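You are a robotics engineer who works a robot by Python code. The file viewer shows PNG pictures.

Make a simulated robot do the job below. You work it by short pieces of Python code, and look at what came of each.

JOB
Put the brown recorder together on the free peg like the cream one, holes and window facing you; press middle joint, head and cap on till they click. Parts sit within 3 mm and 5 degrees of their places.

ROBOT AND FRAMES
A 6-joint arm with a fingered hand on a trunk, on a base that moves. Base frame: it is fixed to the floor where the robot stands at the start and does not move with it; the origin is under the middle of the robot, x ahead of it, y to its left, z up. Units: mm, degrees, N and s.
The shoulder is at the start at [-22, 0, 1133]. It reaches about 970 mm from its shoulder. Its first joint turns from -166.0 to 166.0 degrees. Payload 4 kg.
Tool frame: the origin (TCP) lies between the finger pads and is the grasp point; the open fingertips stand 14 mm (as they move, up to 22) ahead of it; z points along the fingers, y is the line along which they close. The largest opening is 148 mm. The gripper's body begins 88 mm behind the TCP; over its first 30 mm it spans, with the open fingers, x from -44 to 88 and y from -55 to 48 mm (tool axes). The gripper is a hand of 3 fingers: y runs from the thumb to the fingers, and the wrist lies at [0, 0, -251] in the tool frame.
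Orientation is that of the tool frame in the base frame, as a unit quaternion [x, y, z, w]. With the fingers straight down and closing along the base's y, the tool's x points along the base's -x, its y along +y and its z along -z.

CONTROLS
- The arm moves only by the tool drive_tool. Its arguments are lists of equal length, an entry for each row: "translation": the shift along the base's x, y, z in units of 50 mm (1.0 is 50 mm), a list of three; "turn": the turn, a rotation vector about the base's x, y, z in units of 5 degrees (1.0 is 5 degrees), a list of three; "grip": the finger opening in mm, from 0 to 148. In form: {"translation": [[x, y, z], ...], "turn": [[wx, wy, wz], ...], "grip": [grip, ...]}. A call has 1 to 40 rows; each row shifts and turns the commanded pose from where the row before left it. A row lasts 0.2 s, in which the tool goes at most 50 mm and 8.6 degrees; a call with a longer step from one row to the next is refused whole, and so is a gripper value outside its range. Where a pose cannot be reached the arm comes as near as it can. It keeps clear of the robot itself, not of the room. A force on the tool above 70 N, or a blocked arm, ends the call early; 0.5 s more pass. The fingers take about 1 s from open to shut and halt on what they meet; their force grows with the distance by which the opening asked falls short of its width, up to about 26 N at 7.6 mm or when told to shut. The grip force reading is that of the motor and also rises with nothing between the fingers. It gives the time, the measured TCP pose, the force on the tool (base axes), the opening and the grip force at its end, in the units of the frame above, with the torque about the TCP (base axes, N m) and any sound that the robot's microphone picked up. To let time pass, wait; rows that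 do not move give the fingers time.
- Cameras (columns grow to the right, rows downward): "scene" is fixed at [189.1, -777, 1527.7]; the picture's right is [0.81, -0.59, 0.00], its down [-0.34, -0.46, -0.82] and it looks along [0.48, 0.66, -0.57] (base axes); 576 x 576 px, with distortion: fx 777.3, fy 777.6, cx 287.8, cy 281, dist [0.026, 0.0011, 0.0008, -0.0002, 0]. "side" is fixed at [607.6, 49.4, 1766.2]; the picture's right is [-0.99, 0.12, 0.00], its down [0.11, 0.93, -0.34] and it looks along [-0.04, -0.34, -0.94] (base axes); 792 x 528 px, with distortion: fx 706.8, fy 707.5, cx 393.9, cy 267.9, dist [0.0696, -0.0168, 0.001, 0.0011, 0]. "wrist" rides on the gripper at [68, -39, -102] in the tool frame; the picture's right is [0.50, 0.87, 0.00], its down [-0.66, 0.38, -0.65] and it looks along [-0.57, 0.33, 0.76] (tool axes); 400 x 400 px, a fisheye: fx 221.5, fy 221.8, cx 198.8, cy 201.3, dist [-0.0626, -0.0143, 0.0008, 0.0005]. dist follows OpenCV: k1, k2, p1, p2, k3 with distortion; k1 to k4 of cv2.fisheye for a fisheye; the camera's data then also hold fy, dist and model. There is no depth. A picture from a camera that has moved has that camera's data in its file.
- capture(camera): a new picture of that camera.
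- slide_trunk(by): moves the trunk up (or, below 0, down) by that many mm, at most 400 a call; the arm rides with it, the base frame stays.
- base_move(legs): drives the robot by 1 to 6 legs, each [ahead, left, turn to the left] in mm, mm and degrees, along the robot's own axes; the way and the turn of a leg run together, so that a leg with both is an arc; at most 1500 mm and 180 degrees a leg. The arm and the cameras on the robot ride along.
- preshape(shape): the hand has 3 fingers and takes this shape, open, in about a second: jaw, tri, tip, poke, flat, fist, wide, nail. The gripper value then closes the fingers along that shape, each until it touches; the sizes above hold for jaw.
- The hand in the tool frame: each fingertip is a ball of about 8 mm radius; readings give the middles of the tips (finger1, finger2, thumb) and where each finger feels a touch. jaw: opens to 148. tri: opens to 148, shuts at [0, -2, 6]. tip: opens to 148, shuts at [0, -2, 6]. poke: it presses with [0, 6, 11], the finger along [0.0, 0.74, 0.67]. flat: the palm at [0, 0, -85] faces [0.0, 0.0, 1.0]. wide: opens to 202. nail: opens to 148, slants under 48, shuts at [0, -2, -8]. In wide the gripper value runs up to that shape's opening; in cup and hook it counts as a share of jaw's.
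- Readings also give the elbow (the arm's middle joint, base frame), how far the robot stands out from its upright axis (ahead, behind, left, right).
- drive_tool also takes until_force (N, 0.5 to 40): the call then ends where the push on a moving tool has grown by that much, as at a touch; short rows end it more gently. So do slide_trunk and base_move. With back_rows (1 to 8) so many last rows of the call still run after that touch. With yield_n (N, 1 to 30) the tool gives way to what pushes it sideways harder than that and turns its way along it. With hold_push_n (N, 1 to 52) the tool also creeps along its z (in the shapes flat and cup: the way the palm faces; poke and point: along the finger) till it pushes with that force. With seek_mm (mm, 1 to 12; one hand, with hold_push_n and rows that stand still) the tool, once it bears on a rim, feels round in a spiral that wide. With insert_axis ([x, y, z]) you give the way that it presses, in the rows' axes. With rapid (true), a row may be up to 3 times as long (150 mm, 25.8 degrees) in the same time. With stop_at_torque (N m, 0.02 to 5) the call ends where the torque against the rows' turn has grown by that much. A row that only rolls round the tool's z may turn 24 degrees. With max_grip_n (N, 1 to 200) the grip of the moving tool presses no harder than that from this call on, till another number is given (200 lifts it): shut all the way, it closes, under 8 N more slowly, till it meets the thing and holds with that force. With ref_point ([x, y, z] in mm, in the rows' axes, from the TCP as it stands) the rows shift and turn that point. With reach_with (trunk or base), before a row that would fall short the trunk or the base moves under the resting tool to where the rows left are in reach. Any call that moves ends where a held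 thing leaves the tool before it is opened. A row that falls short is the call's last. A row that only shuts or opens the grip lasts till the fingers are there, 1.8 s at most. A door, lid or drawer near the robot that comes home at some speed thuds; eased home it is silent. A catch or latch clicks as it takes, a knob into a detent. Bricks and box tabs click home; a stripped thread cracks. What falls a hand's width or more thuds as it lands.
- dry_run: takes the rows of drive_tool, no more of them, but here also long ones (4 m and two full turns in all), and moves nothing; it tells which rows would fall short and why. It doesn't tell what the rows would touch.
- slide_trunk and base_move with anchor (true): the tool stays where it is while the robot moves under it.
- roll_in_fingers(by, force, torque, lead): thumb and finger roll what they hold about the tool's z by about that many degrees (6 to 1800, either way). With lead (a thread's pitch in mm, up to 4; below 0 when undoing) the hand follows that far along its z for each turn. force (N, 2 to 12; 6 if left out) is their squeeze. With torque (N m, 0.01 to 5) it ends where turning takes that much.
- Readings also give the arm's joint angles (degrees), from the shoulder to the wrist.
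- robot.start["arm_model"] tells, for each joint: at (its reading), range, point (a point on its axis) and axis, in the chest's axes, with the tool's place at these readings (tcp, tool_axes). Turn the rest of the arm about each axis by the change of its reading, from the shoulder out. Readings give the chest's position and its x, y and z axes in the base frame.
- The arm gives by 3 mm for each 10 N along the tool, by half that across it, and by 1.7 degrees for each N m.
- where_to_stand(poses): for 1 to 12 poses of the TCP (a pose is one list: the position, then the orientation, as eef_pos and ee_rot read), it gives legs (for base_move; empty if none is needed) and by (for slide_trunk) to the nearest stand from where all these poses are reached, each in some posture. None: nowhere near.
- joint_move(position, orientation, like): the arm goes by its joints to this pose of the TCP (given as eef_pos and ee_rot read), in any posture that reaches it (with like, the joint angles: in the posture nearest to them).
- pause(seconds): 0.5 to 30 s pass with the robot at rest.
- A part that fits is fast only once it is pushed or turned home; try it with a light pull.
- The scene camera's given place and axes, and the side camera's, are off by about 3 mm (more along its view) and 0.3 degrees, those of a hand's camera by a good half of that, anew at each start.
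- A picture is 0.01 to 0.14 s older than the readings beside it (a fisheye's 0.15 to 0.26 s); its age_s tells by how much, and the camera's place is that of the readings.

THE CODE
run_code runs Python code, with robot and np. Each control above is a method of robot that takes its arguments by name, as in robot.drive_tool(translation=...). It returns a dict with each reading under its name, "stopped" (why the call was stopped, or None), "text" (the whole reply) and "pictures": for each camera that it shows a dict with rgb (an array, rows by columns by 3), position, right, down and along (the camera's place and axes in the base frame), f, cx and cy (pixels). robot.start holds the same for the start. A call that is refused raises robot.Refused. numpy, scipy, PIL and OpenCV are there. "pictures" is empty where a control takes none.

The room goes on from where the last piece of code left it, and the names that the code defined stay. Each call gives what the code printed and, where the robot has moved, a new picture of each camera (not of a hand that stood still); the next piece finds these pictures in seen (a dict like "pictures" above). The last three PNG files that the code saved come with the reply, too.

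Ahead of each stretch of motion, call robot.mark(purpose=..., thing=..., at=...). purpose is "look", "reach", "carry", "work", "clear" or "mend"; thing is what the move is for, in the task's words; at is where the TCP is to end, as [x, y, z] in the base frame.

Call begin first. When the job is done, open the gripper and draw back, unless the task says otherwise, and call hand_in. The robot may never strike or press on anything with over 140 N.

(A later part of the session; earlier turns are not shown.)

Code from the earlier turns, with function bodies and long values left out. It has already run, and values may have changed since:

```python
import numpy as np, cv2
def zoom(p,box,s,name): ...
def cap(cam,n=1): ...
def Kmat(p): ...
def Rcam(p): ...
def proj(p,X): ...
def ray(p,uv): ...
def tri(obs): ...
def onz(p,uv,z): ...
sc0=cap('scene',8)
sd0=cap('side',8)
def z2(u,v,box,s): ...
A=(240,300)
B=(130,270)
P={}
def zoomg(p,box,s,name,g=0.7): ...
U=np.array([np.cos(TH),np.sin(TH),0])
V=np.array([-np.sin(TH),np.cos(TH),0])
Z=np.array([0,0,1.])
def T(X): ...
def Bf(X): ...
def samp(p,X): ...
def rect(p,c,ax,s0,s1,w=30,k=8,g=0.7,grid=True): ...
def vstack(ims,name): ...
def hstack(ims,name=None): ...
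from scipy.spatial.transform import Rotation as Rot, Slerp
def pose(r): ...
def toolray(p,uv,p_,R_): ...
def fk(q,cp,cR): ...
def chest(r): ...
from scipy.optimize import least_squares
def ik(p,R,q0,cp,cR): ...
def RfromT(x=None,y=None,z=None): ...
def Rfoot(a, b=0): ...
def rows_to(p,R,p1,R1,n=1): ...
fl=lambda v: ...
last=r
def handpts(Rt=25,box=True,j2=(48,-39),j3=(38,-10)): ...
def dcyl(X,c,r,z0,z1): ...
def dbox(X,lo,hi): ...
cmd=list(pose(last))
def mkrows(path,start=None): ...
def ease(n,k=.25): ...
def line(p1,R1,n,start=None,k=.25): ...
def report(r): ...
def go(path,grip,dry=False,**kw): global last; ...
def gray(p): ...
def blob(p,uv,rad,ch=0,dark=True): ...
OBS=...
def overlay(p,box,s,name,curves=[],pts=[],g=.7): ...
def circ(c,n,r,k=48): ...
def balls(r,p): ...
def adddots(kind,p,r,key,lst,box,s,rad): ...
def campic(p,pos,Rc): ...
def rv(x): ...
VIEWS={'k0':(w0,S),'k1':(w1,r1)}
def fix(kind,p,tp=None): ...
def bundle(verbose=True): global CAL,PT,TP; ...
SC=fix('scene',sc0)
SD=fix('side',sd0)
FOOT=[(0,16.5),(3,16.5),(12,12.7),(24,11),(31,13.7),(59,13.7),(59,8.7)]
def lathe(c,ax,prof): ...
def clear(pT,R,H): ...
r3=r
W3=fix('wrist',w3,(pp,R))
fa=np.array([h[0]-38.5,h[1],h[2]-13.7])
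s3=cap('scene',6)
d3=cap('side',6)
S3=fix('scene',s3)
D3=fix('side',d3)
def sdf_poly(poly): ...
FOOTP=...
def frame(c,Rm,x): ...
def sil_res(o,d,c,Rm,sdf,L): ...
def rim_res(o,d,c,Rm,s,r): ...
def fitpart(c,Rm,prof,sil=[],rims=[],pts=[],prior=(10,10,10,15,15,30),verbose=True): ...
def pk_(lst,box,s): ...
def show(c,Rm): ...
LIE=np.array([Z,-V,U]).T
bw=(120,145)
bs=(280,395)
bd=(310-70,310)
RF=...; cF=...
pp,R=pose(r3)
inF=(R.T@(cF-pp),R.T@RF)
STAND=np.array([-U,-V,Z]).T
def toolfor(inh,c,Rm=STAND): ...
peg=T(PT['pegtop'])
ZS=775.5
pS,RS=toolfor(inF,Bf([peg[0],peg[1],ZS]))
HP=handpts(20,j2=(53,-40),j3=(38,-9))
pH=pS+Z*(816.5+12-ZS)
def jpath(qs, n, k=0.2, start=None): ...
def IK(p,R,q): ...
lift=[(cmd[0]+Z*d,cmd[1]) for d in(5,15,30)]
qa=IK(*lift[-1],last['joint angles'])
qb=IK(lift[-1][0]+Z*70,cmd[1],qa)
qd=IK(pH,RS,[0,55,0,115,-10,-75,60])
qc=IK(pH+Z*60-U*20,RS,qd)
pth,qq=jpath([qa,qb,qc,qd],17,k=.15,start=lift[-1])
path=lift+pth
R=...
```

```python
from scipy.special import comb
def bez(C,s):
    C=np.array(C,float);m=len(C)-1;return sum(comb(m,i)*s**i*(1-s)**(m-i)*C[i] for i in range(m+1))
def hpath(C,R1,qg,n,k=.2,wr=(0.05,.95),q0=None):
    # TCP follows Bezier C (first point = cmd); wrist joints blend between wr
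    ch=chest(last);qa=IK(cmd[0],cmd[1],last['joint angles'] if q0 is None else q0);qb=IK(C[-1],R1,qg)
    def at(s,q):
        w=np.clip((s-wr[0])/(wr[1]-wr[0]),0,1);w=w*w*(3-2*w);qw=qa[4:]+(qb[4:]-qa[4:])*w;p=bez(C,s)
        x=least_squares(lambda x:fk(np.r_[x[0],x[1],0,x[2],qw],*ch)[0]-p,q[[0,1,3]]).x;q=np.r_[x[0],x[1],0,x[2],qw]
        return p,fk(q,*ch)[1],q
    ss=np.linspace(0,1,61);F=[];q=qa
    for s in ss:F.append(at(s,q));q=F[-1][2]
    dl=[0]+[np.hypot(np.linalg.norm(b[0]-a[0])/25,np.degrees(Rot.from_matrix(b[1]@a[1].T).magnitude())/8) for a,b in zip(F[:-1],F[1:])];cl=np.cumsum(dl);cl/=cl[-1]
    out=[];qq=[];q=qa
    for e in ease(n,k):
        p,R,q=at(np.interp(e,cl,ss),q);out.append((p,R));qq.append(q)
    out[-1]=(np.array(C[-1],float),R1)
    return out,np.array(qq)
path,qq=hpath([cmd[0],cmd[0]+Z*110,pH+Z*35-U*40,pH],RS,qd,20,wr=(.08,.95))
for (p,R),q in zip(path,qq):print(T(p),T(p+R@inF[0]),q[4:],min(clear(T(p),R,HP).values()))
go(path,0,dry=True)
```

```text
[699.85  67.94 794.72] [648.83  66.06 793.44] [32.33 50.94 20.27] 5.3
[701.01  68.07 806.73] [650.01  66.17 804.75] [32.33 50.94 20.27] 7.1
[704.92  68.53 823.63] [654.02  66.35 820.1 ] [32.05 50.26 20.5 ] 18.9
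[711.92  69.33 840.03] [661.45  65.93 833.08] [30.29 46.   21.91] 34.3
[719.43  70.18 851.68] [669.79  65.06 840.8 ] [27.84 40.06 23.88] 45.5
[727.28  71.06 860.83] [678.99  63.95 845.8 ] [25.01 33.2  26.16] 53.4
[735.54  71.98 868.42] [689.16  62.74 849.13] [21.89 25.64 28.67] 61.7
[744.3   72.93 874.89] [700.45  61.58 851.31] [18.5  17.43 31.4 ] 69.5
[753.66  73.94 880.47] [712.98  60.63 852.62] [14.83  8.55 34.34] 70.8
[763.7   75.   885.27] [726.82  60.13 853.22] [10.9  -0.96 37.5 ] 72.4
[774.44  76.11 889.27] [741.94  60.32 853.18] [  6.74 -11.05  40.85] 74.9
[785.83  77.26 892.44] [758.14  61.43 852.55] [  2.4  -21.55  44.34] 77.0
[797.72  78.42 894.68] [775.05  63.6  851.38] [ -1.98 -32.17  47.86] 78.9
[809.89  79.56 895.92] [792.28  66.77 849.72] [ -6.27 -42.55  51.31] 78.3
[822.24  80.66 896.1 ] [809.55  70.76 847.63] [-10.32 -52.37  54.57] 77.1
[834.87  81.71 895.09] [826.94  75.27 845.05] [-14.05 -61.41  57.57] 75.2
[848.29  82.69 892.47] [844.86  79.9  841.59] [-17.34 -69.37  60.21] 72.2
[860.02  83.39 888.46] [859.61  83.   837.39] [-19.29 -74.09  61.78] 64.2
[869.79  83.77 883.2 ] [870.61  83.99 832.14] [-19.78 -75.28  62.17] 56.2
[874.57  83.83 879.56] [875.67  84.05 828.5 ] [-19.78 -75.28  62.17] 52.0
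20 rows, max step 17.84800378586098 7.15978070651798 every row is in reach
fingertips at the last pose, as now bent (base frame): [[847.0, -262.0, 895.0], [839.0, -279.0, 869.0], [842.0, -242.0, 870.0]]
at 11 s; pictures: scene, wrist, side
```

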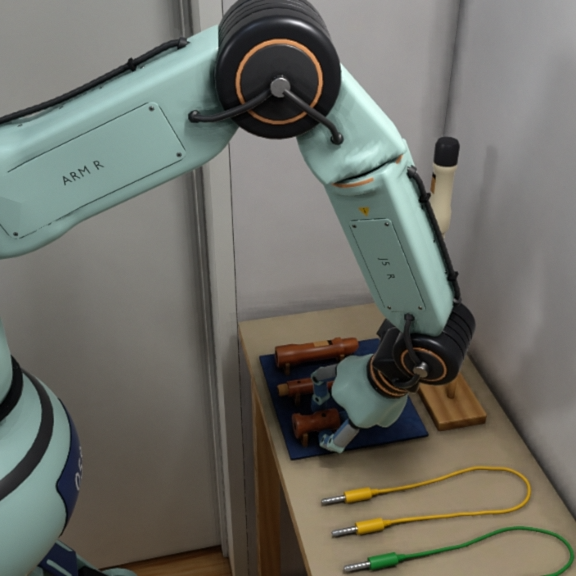

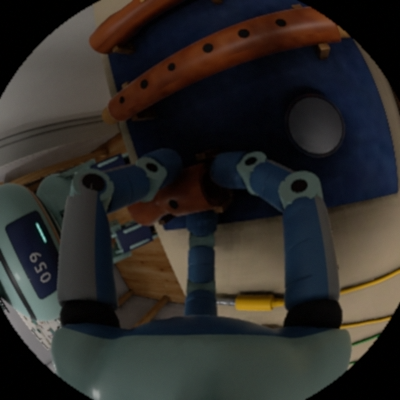

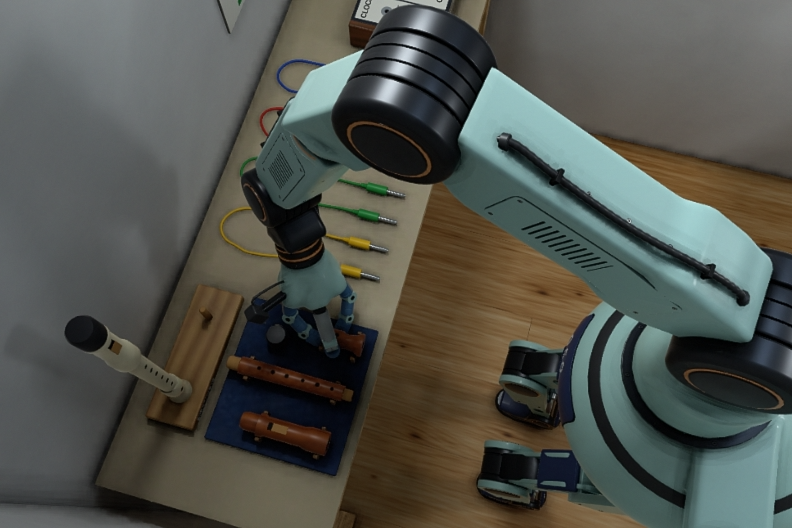

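```python
def best(C,R1,qg,ns,**kw):
    o=[hpath(C,R1,qg,n,**kw) for n in ns];return max(o,key=lambda a:np.abs(a[1][:,5]).min())
path,qq=best([cmd[0],cmd[0]+Z*110,pH+Z*35-U*40,pH],RS,qd,(19,20,21),wr=(.08,.95))
go(path,0,dry=True)
robot.mark(purpose='carry',thing='foot joint of the brown recorder',at=fl(pS))
r=go(path,0)
w4=cap('wrist',6);s4=cap('scene',6);d4=cap('side',6);r4=r
pp,R=pose(r);W4=fix('wrist',w4,(pp,R));S4=fix('scene',s4);D4=fix('side',d4);print(R.T@(w4['position']-pp))
c4,R4=pp+R@inF[0],R@inF[1]
pegc=[circ(PT['pegtop'],Z,3.5),circ(PT['pegtop']-Z*41,Z,5)]
overlay(W4,(90,130,250,250),8,'a.png',lathe(c4,R4[:,2],FOOT)+pegc)
hstack([overlay(S4,(420,305,490,410),10,None,lathe(c4,R4[:,2],FOOT)+pegc),overlay(D4,(150,255,240,345),10,None,lathe(c4,R4[:,2],FOOT)+pegc)],'b.png')
```

```text
19 rows, max step 18.62882109304514 7.551457628540987 every row is in reach
fingertips at the last pose, as now bent (base frame): [[846.0, -262.0, 895.0], [838.0, -279.0, 869.0], [842.0, -242.0, 870.0]]
t 15.4 stop: None | T pos [875.46  83.84 880.  ] err [0.89 0.01 0.44] rot err [ 0.1  -0.04  0.1 ] F [-0.5 -0.1 -1.1] M [-0.01 -0.02 -0.04] w 27.9 5.1
{'fingertips': [[13.9, 7.8, 5.1], [-19.5, 11.8, 4.9], [1.4, -21.1, 4.3]], 'touch': [None, [-15.5, 6.8, 5.2], [-3.0, -15.9, 5.2]], 'joint angles': [2.9, 51.2, 0.0, 123.1, -20.2, -75.4, 62.3], "joints allow a turn about the tool's z of": [110.0, -230.0]}
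[  67.54  -38.96 -102.88]
at 15 s; pictures: scene, wrist, side, a.png, b.png
```

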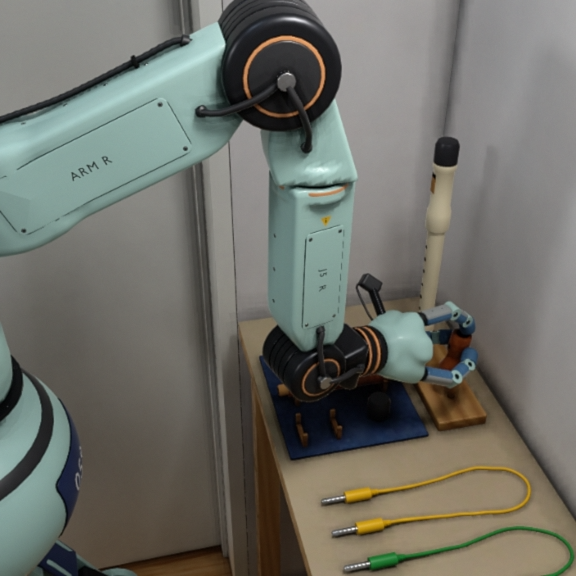

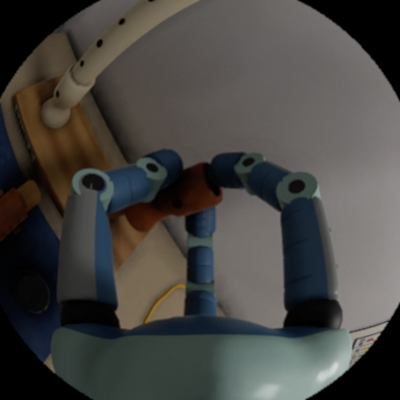

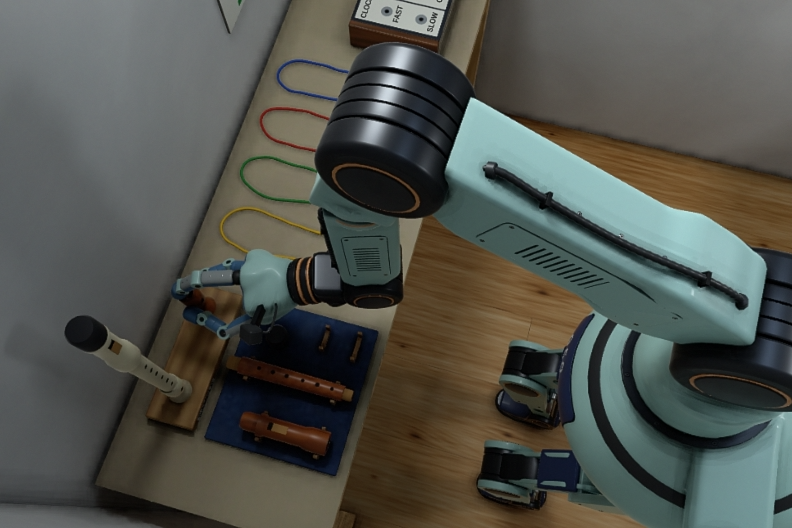

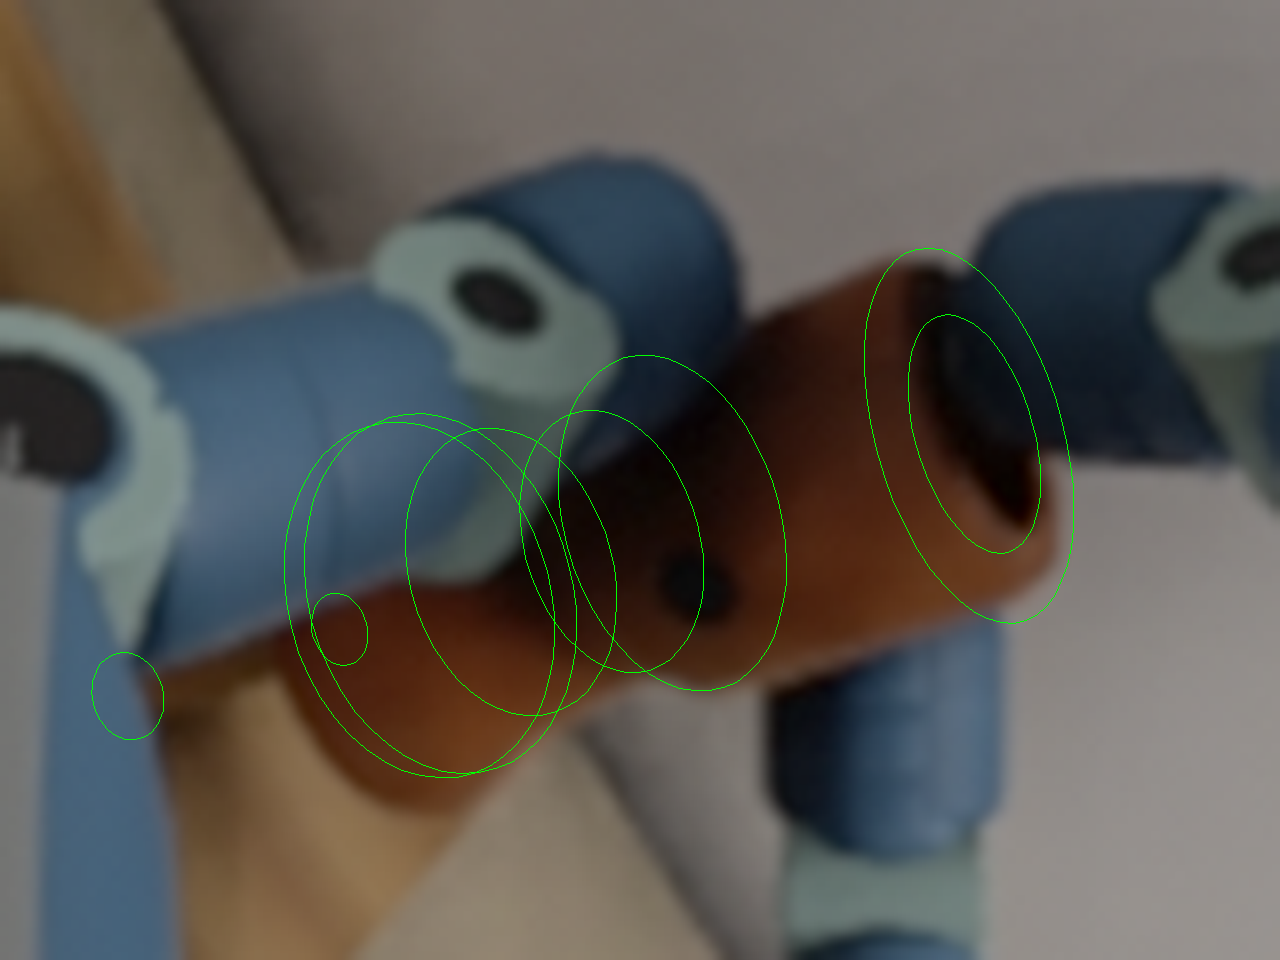

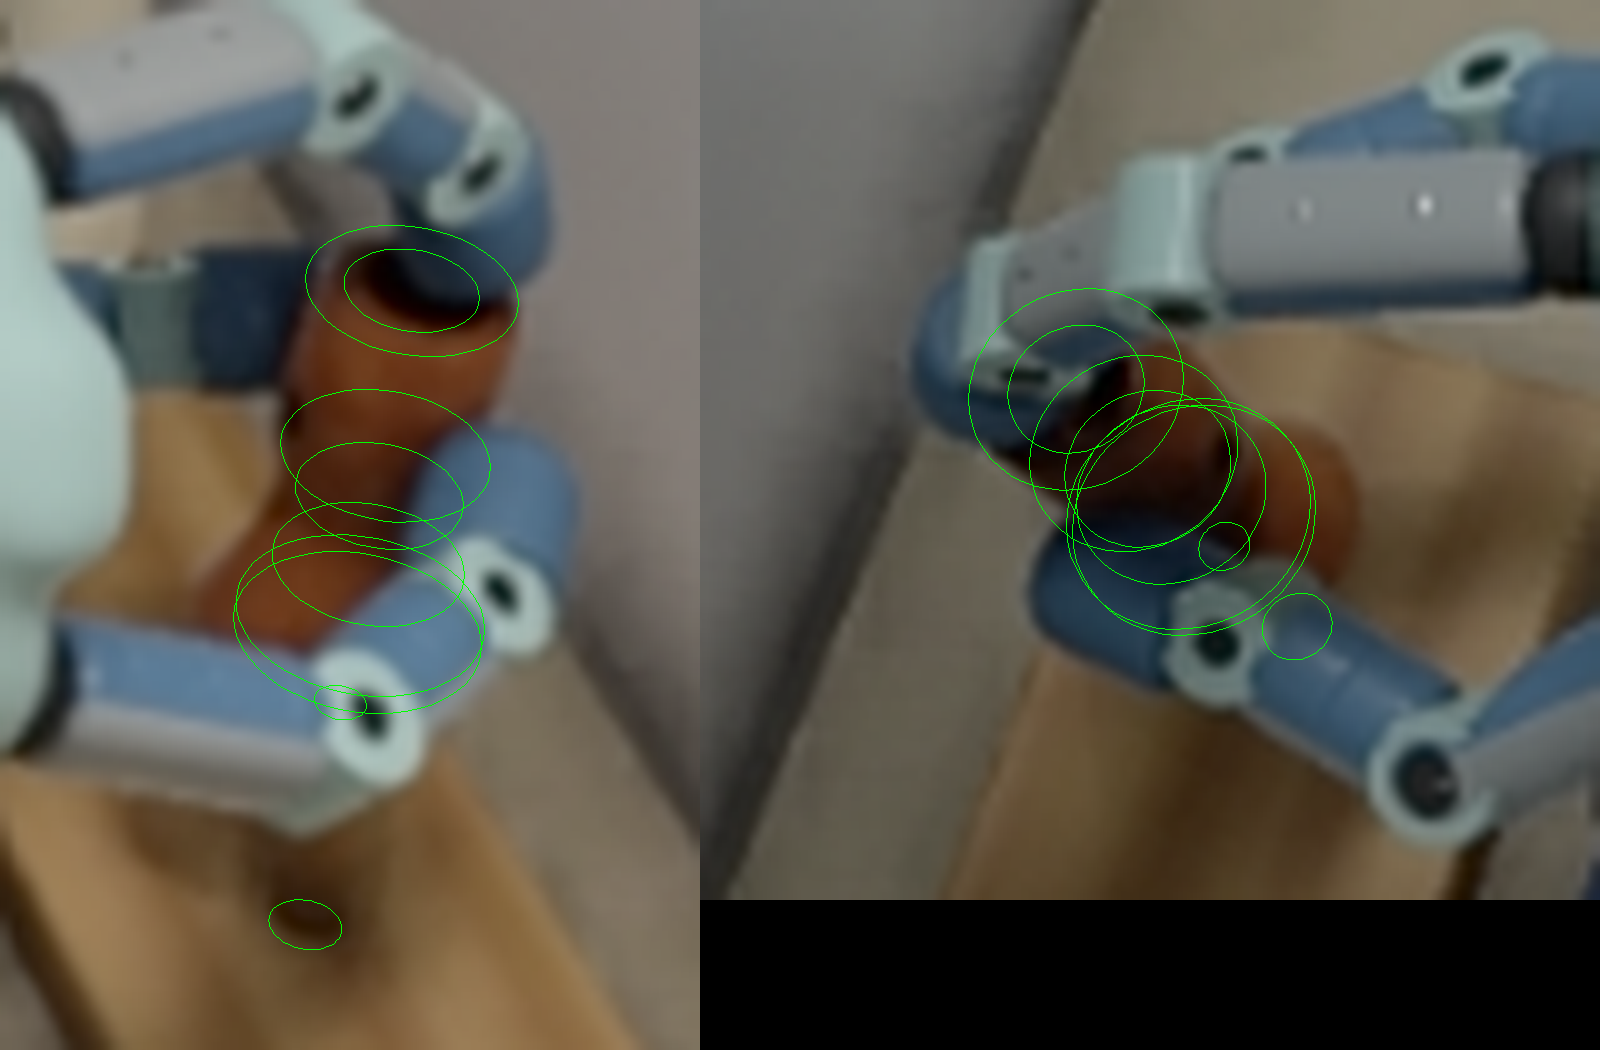

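```python
bw=(90,130);bs=(420,305);bd=(150-70,255)
cF,RF=fitpart(c4,R4,FOOTP,
 sil=[(W4,pk_([(770,316),(830,285),(890,258),(1058,520),(1040,582),(970,620),(880,648),(780,683),(710,698),(610,700),(540,748),(490,790),(440,816),(380,802),(320,750),(280,680)],bw,8),.4),
      (S4,pk_([(305,280),(290,350),(275,430),(265,490),(235,545),(200,590),(520,320),(507,375),(492,410)],bs,10),.6),
      (D4,pk_([(1280,420),(1330,440),(1360,500),(1345,570),(1200,350)],bd,10),.6)],
 rims=[(W4,pk_([(925,385),(965,470),(1015,525),(1037,490)],bw,8),59,8.7,.5),(S4,pk_([(355,275),(385,305),(430,320)],bs,10),59,8.7,.7)],
 pts=[(W4,z2(697,588,bw,8),(13.7,0,38.5),.3)])
show(cF,RF)
pp,R=pose(r4);inF=(R.T@(cF-pp),R.T@RF);print(inF)
for t,c in zip(r4['touch'],r4['fingertips']):print((np.array(t)-inF[0])@inF[1] if t else None,(np.array(c)-inF[0])@inF[1])
overlay(W4,(90,130,250,250),8,'a.png',lathe(cF,RF[:,2],FOOT)+pegc)
hstack([overlay(S4,(420,305,490,410),10,None,lathe(cF,RF[:,2],FOOT)+pegc),overlay(D4,(150,255,240,345),10,None,lathe(cF,RF[:,2],FOOT)+pegc)],'b.png')
zoomg(w4,(0,0,240,280),5,'c.png')
pS,RS=toolfor(inF,Bf([peg[0],peg[1],ZS]));print(T(pS),T(RS[:,2]),clear(T(pS),RS,HP),clear(T(pS),RS,handpts(20,False,j2=(53,-40),j3=(38,-9))))
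```

```text
[-3.1 -2.1 -1.8 -1.4 -1.1 -0.4 -0.4  0.4 -0.5 -0.4  0.4 -1.7  0.  -0.2 -0.4 -0.3]
[ 1.3  0.1 -1.6  0.4 -0.7 -1.  -0.6  0.1 -0.7]
[-1.3  1.2  2.   1.8  2.2]
[-0.8  0.4  0.8  0.9]
[-0.4  0.3  0.5]
[-2.2  0.5]
sd [0.31 0.34 0.3  0.51 0.47 1.98]
origin [870.06  84.09 829.93] axis [0.14 0.01 0.99] hole dir [-0.99 -0.    0.14]
(array([-43.04, -24.54,   9.04]), array([[ 0.02, -0.51,  0.86],
       [-0.32,  0.81,  0.49],
       [-0.95, -0.28, -0.15]]))
None [-5.47 -1.56 65.35]
[-5.83 12.55 39.55] [-7.22 18.74 38.59]
[  1.67 -12.25  39.24] [  4.27 -18.46  40.62]
[874.09  83.42 825.83] [ 0.95  0.28 -0.15] {'cap': -7.4, 'mid': 3.7, 'table': 16.6, 'stand': 22.6, 'posts': 15.7} {'cap': 0.7, 'mid': 3.7, 'table': 28.4, 'stand': 22.6, 'posts': 15.7}
at 15 s; pictures: a.png, b.png, c.png
```

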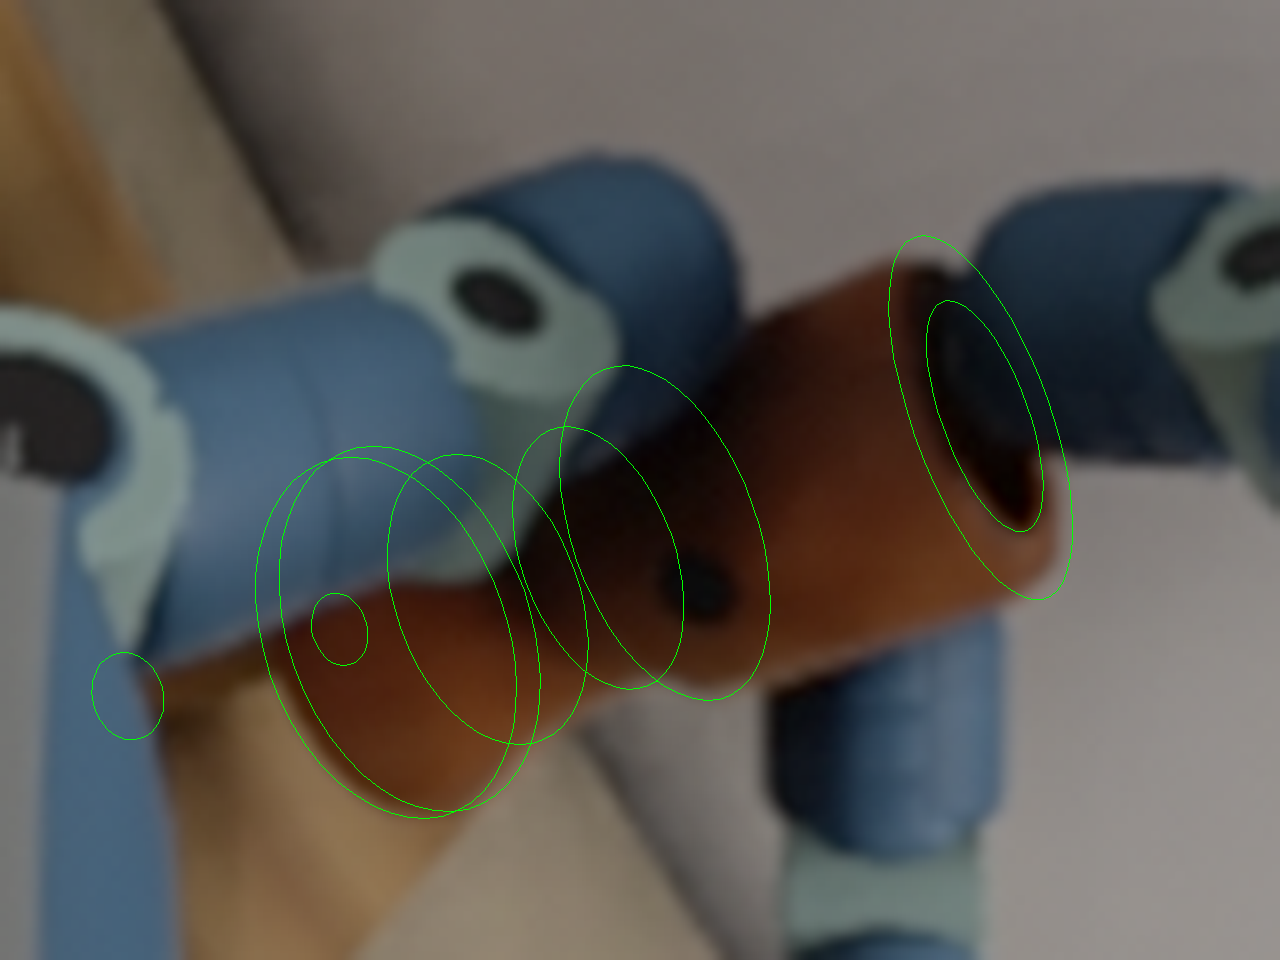

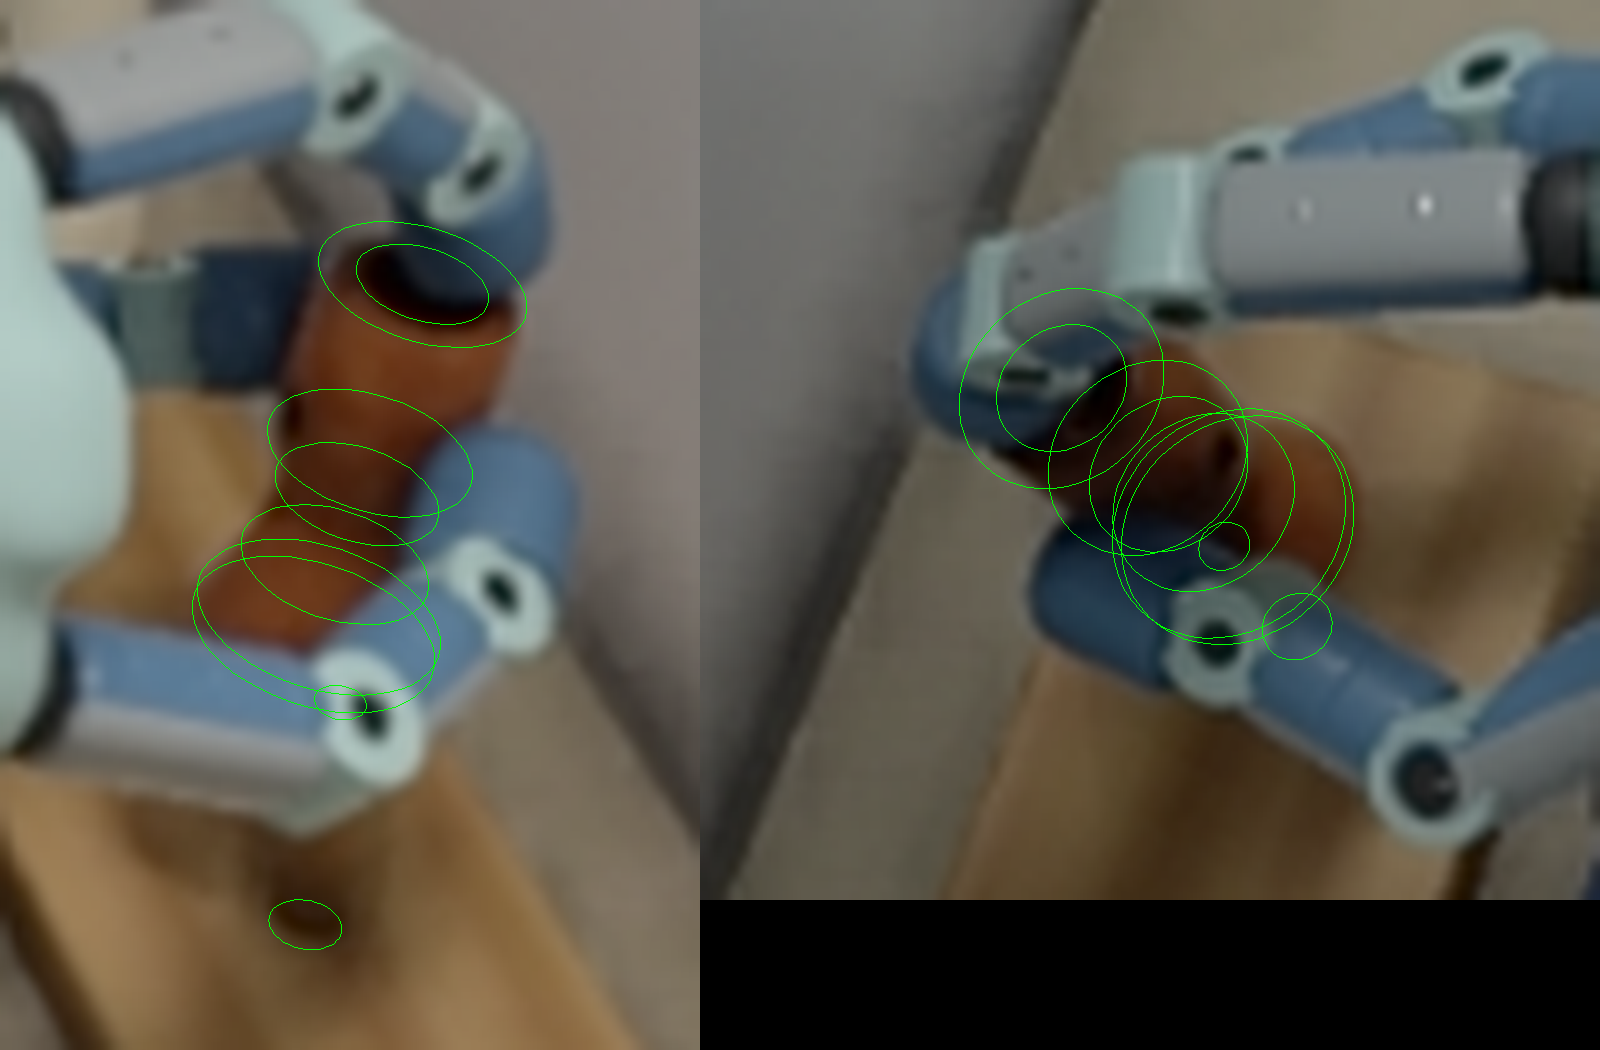

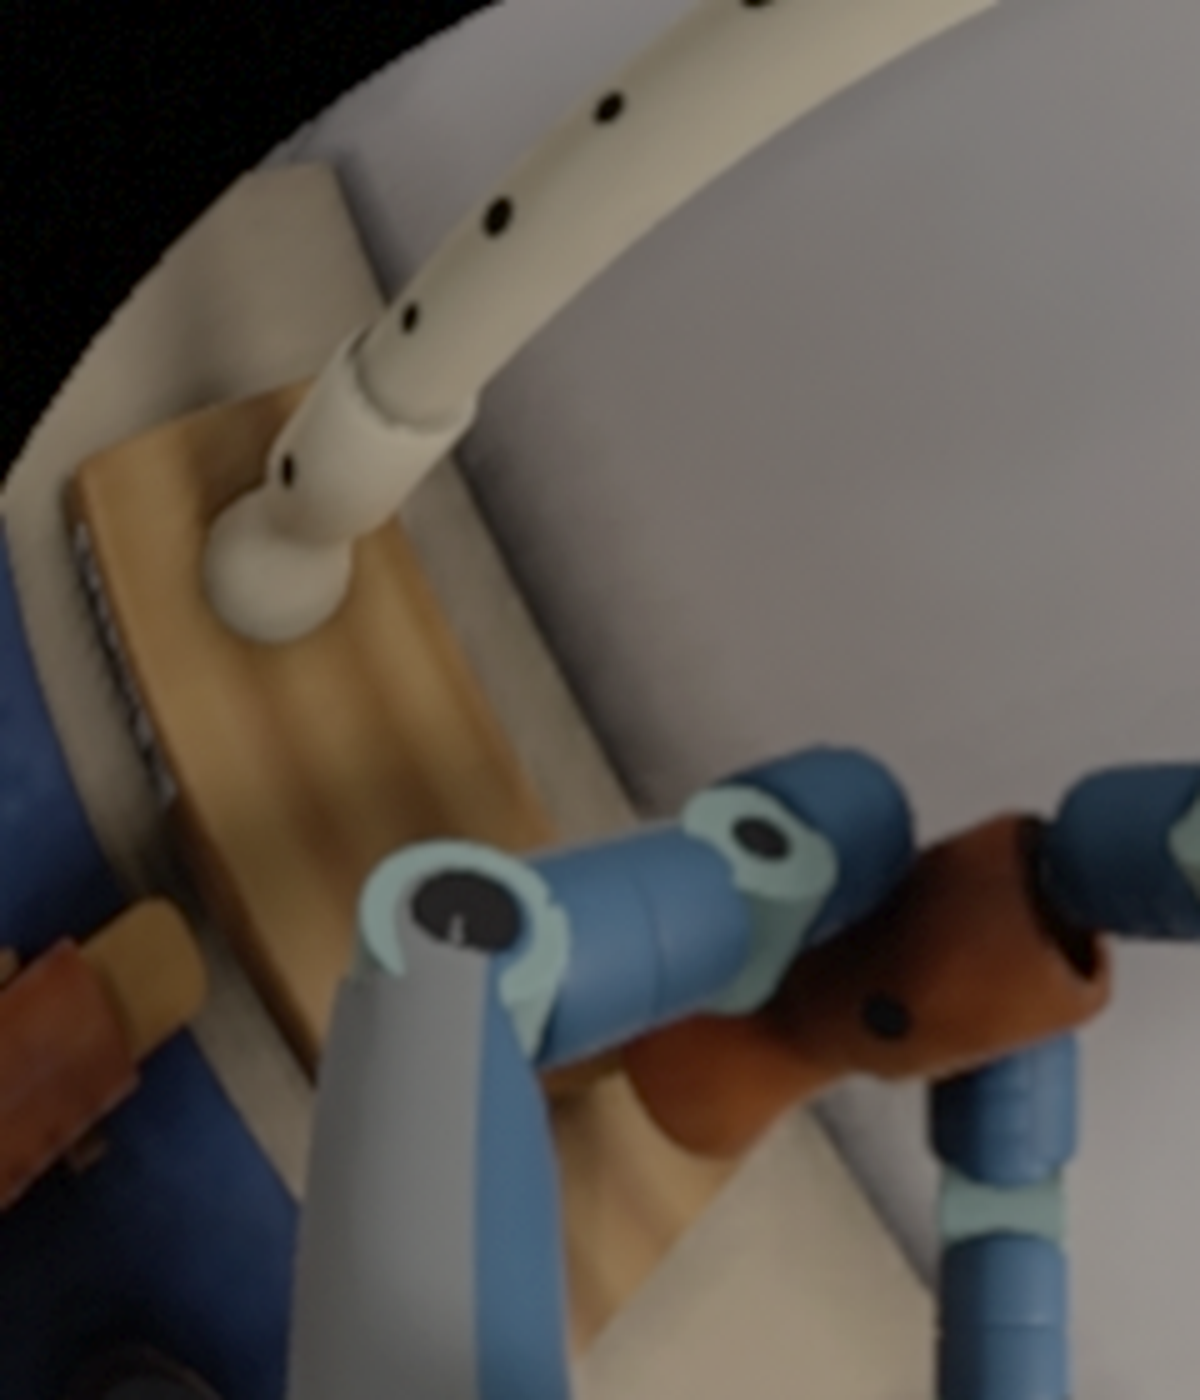

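```python
VIEWS['k4']=(w4,r4)
cw={'cf':((288,470),4),'c6':((409,317),5),'c5':((498,216),7),'c4':((608,107),6.5)}
cs={'cf':(176,1040),'c6':(197,941),'c5':(204,882),'c4':(210,822),'c3':(218,755),'c2':(225,694),'c1':(231,634)}
cd={'cf':(889,797),'c6':(819,757),'c5':(785,738),'c4':(750,714),'c3':(712,690),'c2':(674,666),'c1':(636,641)}
for k in cs:
    a=z2(*cs[k],(380,120),5);b=z2(*cd[k],(55,275),7);b2=blob(sd0,b,2.6)
    P[k],e=tri([(SC,a),(SD,b2)]);OBS+=[('scene',sc0,k,a,.5),('side',sd0,k,b2,.25)];print(k,T(P[k]),e,b2-b)
    if k in cw:
        c=z2(*cw[k][0],(0,0),5);OBS.append(('wrist',w4,k,c,.4));print('   ',proj(W4,P[k])[0]-c)
for k,uw,rad,ud in[('f1j3',(252,161.7),7.5,(1028,377)),('f1j2',(298,186),11,(1180,312)),('thj3',(151.7,167.3),7.5,(1217,645)),('thj2',(93,181.5),0,(1432,778))]:
    a=blob(w4,uw,rad,ch=1) if rad else z2(467,910,(0,0),5);b=z2(*ud,bd,10)
    P[k],e=tri([(W4,a),(D4,b)]);print(k,e,a-uw);OBS+=[('wrist',w4,k,a,.6),('side',d4,k,b,.35)]
OBS.append(('wrist',w4,'st3',z2(88,462,(0,0),5),1.));OBS+=[('scene',sc0,'st3',z2(757,169,A,5),.8),('side',sd0,'st3',z2(316,790,B,5),1.5)]
bundle()
```

```text
cf [861.8  195.06 815.29] [array([ 0.1 , -0.03]), array([0.11, 0.05])] [-0.04  0.09]
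    [-1.93  0.05]
c6 [864.73 194.93 851.32] [array([ 0.1 , -0.03]), array([0.1 , 0.05])] [-0.05  0.17]
    [-1.18 -0.28]
c5 [864.56 194.9  872.41] [array([-0.03,  0.01]), array([-0.03, -0.02])] [ 0.13 -0.1 ]
    [-1.05 -0.63]
c4 [864.39 195.05 893.37] [array([ 0.02, -0.01]), array([0.02, 0.01])] [0.01 0.26]
    [-0.36 -0.96]
c3 [864.16 194.67 916.55] [array([-0.05,  0.02]), array([-0.05, -0.03])] [-0.17 -0.22]
c2 [864.03 194.92 936.74] [array([-0.19,  0.07]), array([-0.22, -0.11])] [-0.01  0.15]
c1 [863.76 194.7  956.63] [array([-0.09,  0.03]), array([-0.11, -0.06])] [-0.02  0.06]
f1j3 [array([0.5 , 1.08]), array([-0.26,  0.4 ])] [-4.18 -0.19]
f1j2 [array([0.44, 1.54]), array([-0.36,  0.36])] [-1.83  0.09]
thj3 [array([0.35, 0.44]), array([-0.06,  0.2 ])] [ 0.06 -0.05]
thj2 [array([0.56, 0.32]), array([0.03, 0.19])] [0.  0.1]
wrist k1 30 2 [ 0.07 -0.89]
wrist k1 30 3 [-0.2  -0.34]
wrist k1 270 2 [-0.79  0.25]
wrist k1 270 3 [-0.23  0.03]
scene k1 270 2 [-0.11  0.63]
scene k1 270 3 [0.02 0.11]
scene k1 150 2 [ 0.21 -0.01]
scene k1 150 3 [0.15 0.01]
side k1 30 2 [ 0.12 -0.22]
side k1 30 3 [ 0.02 -0.05]
side k1 150 2 [-0.19 -0.06]
side k1 150 3 [ 0.06 -0.05]
wrist k0 30 2 [-0.82 -0.9 ]
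wrist k0 30 3 [ 0.29 -0.24]
wrist k0 270 2 [-0.81  0.9 ]
wrist k0 270 3 [0.29 0.23]
cost 25.762624807396634 {'scene': array([ 1.6 ,  0.43, -1.11,  0.23, -0.05,  0.  ]), 'side': array([ 0.77,  1.13,  0.89,  0.01, -0.04,  0.01]), 'wrist': array([-0.02, -0.48, -0.39, -0.03, -0.13, -0.12])} {('k0', False): array([ 67.2 , -46.01,  78.63, -14.93]), ('k1', False): array([ 56.88, -40.52,  46.26,  -8.58]), ('k1', True): array([ 58.76, -41.42,  40.22, -13.28])} [7.97 8.11]
k0 [ 0.46 -0.51  0.17]
k1 [-0.21 -0.39 -0.09]
k2 [-0.43 -0.63  0.3 ]
k4 [-0.54 -0.34  0.33]
c1 [864.17 194.39 956.7 ] [0.8  0.69 0.98]
c2 [864.33 194.6  936.81] [0.79 0.69 0.99]
c3 [864.59 194.31 916.7 ] [0.78 0.69 1.  ]
c4 [864.92 194.7  893.13] [0.74 0.64 0.59]
c5 [865.07 194.44 872.4 ] [0.75 0.65 0.65]
c6 [865.29 194.48 851.39] [0.76 0.65 0.73]
captop [771.61  85.83 794.38] [0.49 0.61 1.08]
cf [862.5  194.44 815.62] [0.78 0.68 0.91]
f1j2 [849.54  82.69 937.54] [0.63 0.68 0.58]
f1j3 [873.27  90.4  914.37] [0.73 0.69 0.66]
foothole [693.84  68.39 800.84] [0.41 0.61 0.67]
h1 [776.95 138.15 799.27] [0.47 0.64 0.71]
h2 [756.91 138.27 798.93] [0.44 0.66 0.7 ]
h3 [736.89 138.3  798.78] [0.42 0.67 0.68]
h4 [713.75 138.32 798.48] [0.42 0.7  0.67]
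h5 [692.78 138.34 798.44] [0.42 0.72 0.67]
h6 [671.65 138.32 798.15] [0.43 0.74 0.68]
matA [636.16 243.17 764.2 ] [0.79 1.15 1.37]
matB [636.12  35.4  763.32] [0.66 0.75 0.98]
matC [825.24  35.35 762.25] [0.61 0.65 1.09]
matD [824.84 243.1  764.19] [0.95 0.96 1.38]
pegtop [876.08  84.08 816.13] [0.87 0.75 1.18]
st1 [840.88  40.84 774.58] [0.82 0.77 1.26]
st2 [909.36  40.67 774.76] [0.94 0.78 1.3 ]
st3 [843.57 236.66 776.14] [1.79 1.57 2.43]
thj2 [817.34 119.06 878.48] [0.91 0.73 1.68]
thj3 [850.61 109.45 877.73] [0.83 0.72 1.05]
win [735.83 208.29 800.87] [0.76 0.95 1.22]
at 15 s; pictures: none, as the robot has not moved
```

```python
SC=fix('scene',sc0);SD=fix('side',sd0);W4=fix('wrist',w4,TP['k4']);S4=fix('scene',s4);D4=fix('side',d4)
FOOTP=[(0,0),(0,15.5),(1,16.3),(3,16.3),(7,14.2),(12,12.6),(18,11.4),(24,10.9),(27,11.7),(31,13.6),(55,13.6),(59,12.3),(59,0)]
cF,RF=fitpart(cF,RF,FOOTP,
 sil=[(W4,pk_([(770,316),(830,285),(890,258),(1058,520),(1040,582),(970,620),(880,648),(780,683),(710,698),(610,700),(540,748),(490,790),(440,816),(380,802),(320,750),(280,680)],bw,8),.4),
      (S4,pk_([(305,280),(290,350),(275,430),(265,490),(235,545),(200,590),(520,320),(507,375),(492,410)],bs,10),.6),
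      (D4,pk_([(1280,420),(1330,440),(1360,500),(1345,570),(1200,350)],bd,10),.6)],
 rims=[(W4,pk_([(925,385),(965,470),(1015,525),(1037,490)],bw,8),59,8.9,.5),(S4,pk_([(355,275),(385,305),(430,320)],bs,10),59,8.9,.7)],
 pts=[(W4,z2(697,588,bw,8),(13.7,0,38.5),.3),(D4,z2(1225,453,bd,10),(13.7,0,38.5),.6)])
show(cF,RF);pp,R=TP['k4'];inF=(R.T@(cF-pp),R.T@RF);print(inF,T(pp-cmd[0]))
pg=Bf([876.1,84.3,0])
vstack([rect(p,pg,Z,755,835,k=14,w=14,g=1) for p in(SC,SD)],'a.png')
S3=fix('scene',s3)
overlay(S3,(283,405,313,445),24,'b.png',g=.5)
```

```text
[-2.4 -1.3  0.1 -0.8  0.1 -0.1 -0.1  0.6 -0.3 -0.3  0.6 -1.3  0.3  0.1  0.1  0.3]
[ 1.9  0.3 -1.7  0.1 -1.2 -1.6  0.4 -0.1 -0.7]
[-2.1 -0.3  0.3  0.8  0.6]
[-1.   0.3  1.   1. ]
[-0.4  0.5  1.1]
[-1.2  0.7]
[-0.1  0.3]
sd [0.28 0.35 0.3  0.53 0.43 1.63]
origin [869.27  83.51 830.09] axis [0.15 0.   0.99] hole dir [-0.99 -0.01  0.15]
(array([-43.33, -24.52,   8.81]), array([[ 0.03, -0.51,  0.86],
       [-0.31,  0.81,  0.5 ],
       [-0.95, -0.28, -0.13]])) [ 0.35 -0.33  0.78]
at 15 s; pictures: a.png, b.png
```

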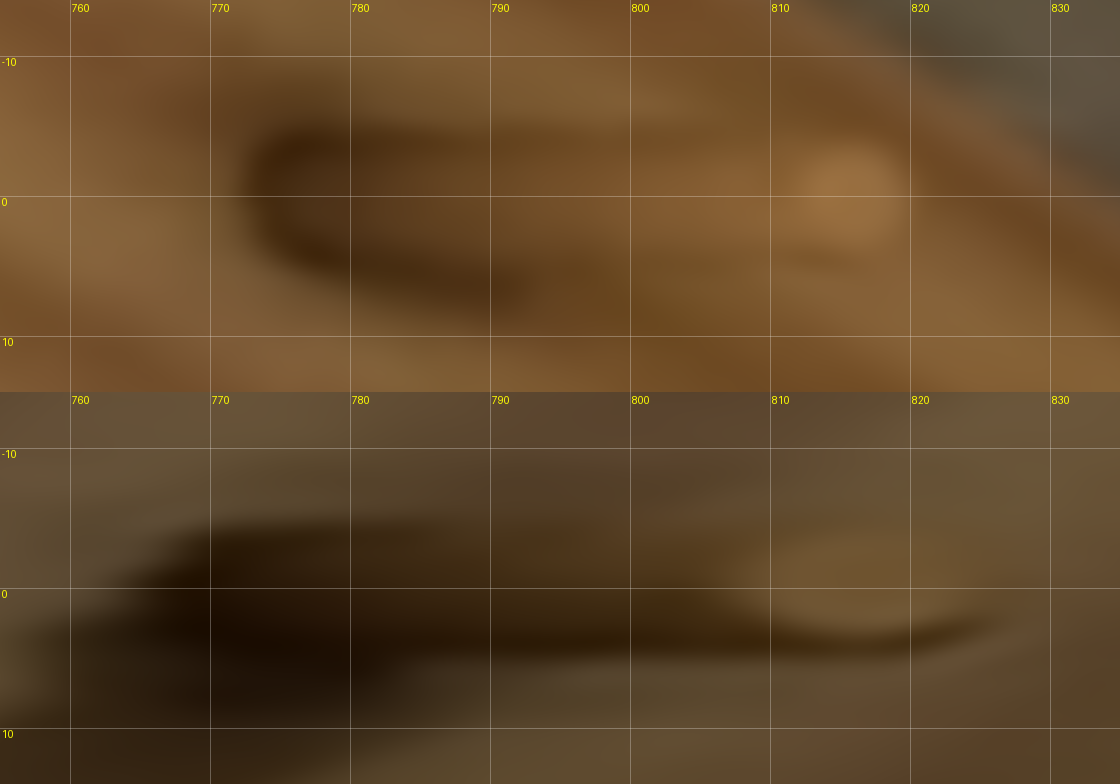

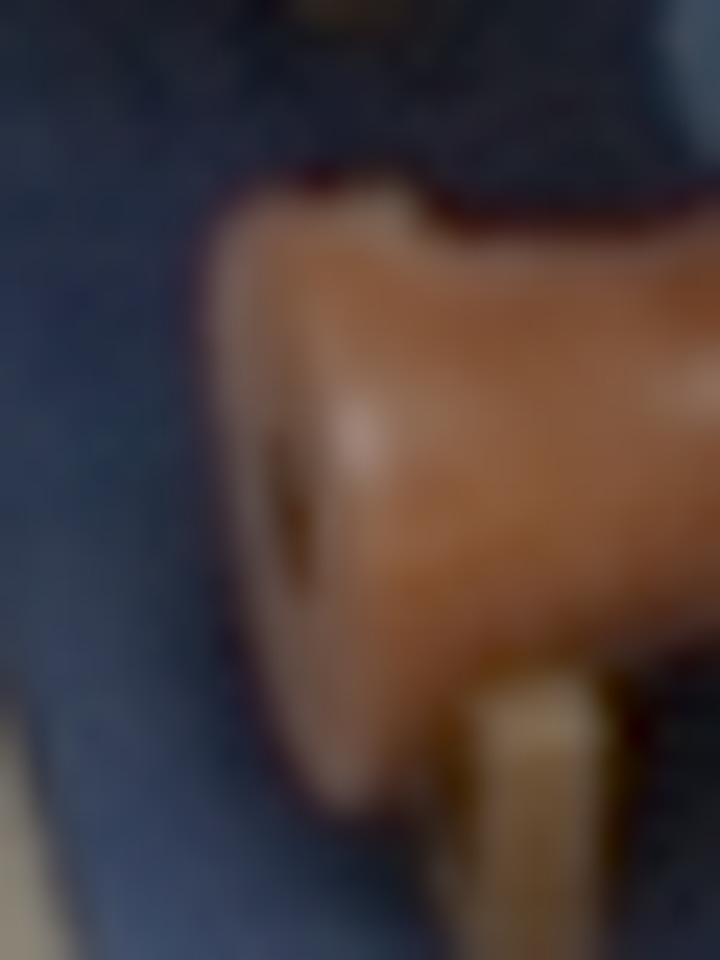

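```python
PEG=np.array([876.1,84.3,775.7]);off=np.array([.3,-.3,.7])
pS,RS=toolfor(inF,Bf(PEG));print(T(pS),clear(T(pS),RS,handpts(20,False,j2=(53,-40),j3=(38,-9))))
robot.mark(purpose='carry',thing='foot joint of the brown recorder',at=fl(pS))
r=go(line(pS+Z*44-Bf(off),RS,4),0)
def look(r,n=6):
    w=cap('wrist',n);s=cap('scene',n);d=cap('side',n);pp,R=pose(r)
    tp=((pp+cmd[0]+Bf(off))/2,R) if not r['stopped'] else (pp,R)
    return w,s,d,tp,fix('wrist',w,tp),fix('scene',s),fix('side',d)
w5,s5,d5,tp5,W5,S5,D5=look(r);r5=r
c5,R5=tp5[0]+tp5[1]@inF[0],tp5[1]@inF[1];show(c5,R5)
pegc=[circ(Bf(PEG)+Z*40,Z,3.5),circ(Bf(PEG),Z,4.75)]
FOOT=[(1,16.3),(12,12.6),(24,10.9),(31,13.6),(55,13.6),(59,8.9)]
overlay(W5,(90,130,250,250),8,'a.png',lathe(c5,R5[:,2],FOOT)+pegc)
hstack([overlay(S5,(420,305,490,410),10,None,lathe(c5,R5[:,2],FOOT)+pegc),overlay(D5,(150,255,240,345),10,None,lathe(c5,R5[:,2],FOOT)+pegc)],'b.png')
```

```text
[873.91  84.21 826.22] {'cap': -0.6, 'mid': 2.5, 'table': 27.0, 'stand': 22.8, 'posts': 12.3}
t 16.7 stop: None | T pos [874.01  84.21 870.3 ] err [ 0.4  -0.3   0.78] rot err [0.04 0.13 0.11] F [-0.71  0.14 -0.2 ] M [ 0.03  0.01 -0.02] w 27.9 5.9
{'fingertips': [[11.9, 6.5, 2.7], [-19.5, 11.8, 4.9], [1.4, -21.1, 4.3]], 'touch': [None, [-16.2, 6.7, 4.4], [-2.9, -16.0, 5.3]], 'joint angles': [2.7, 58.5, 0.0, 120.4, -18.9, -88.1, 58.3], "joints allow a turn about the tool's z of": [110.0, -230.0]}
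origin [876.03  84.34 819.74] axis [ 0. -0.  1.] hole dir [-1. -0.  0.]
at 17 s; pictures: scene, wrist, side, a.png, b.png
```

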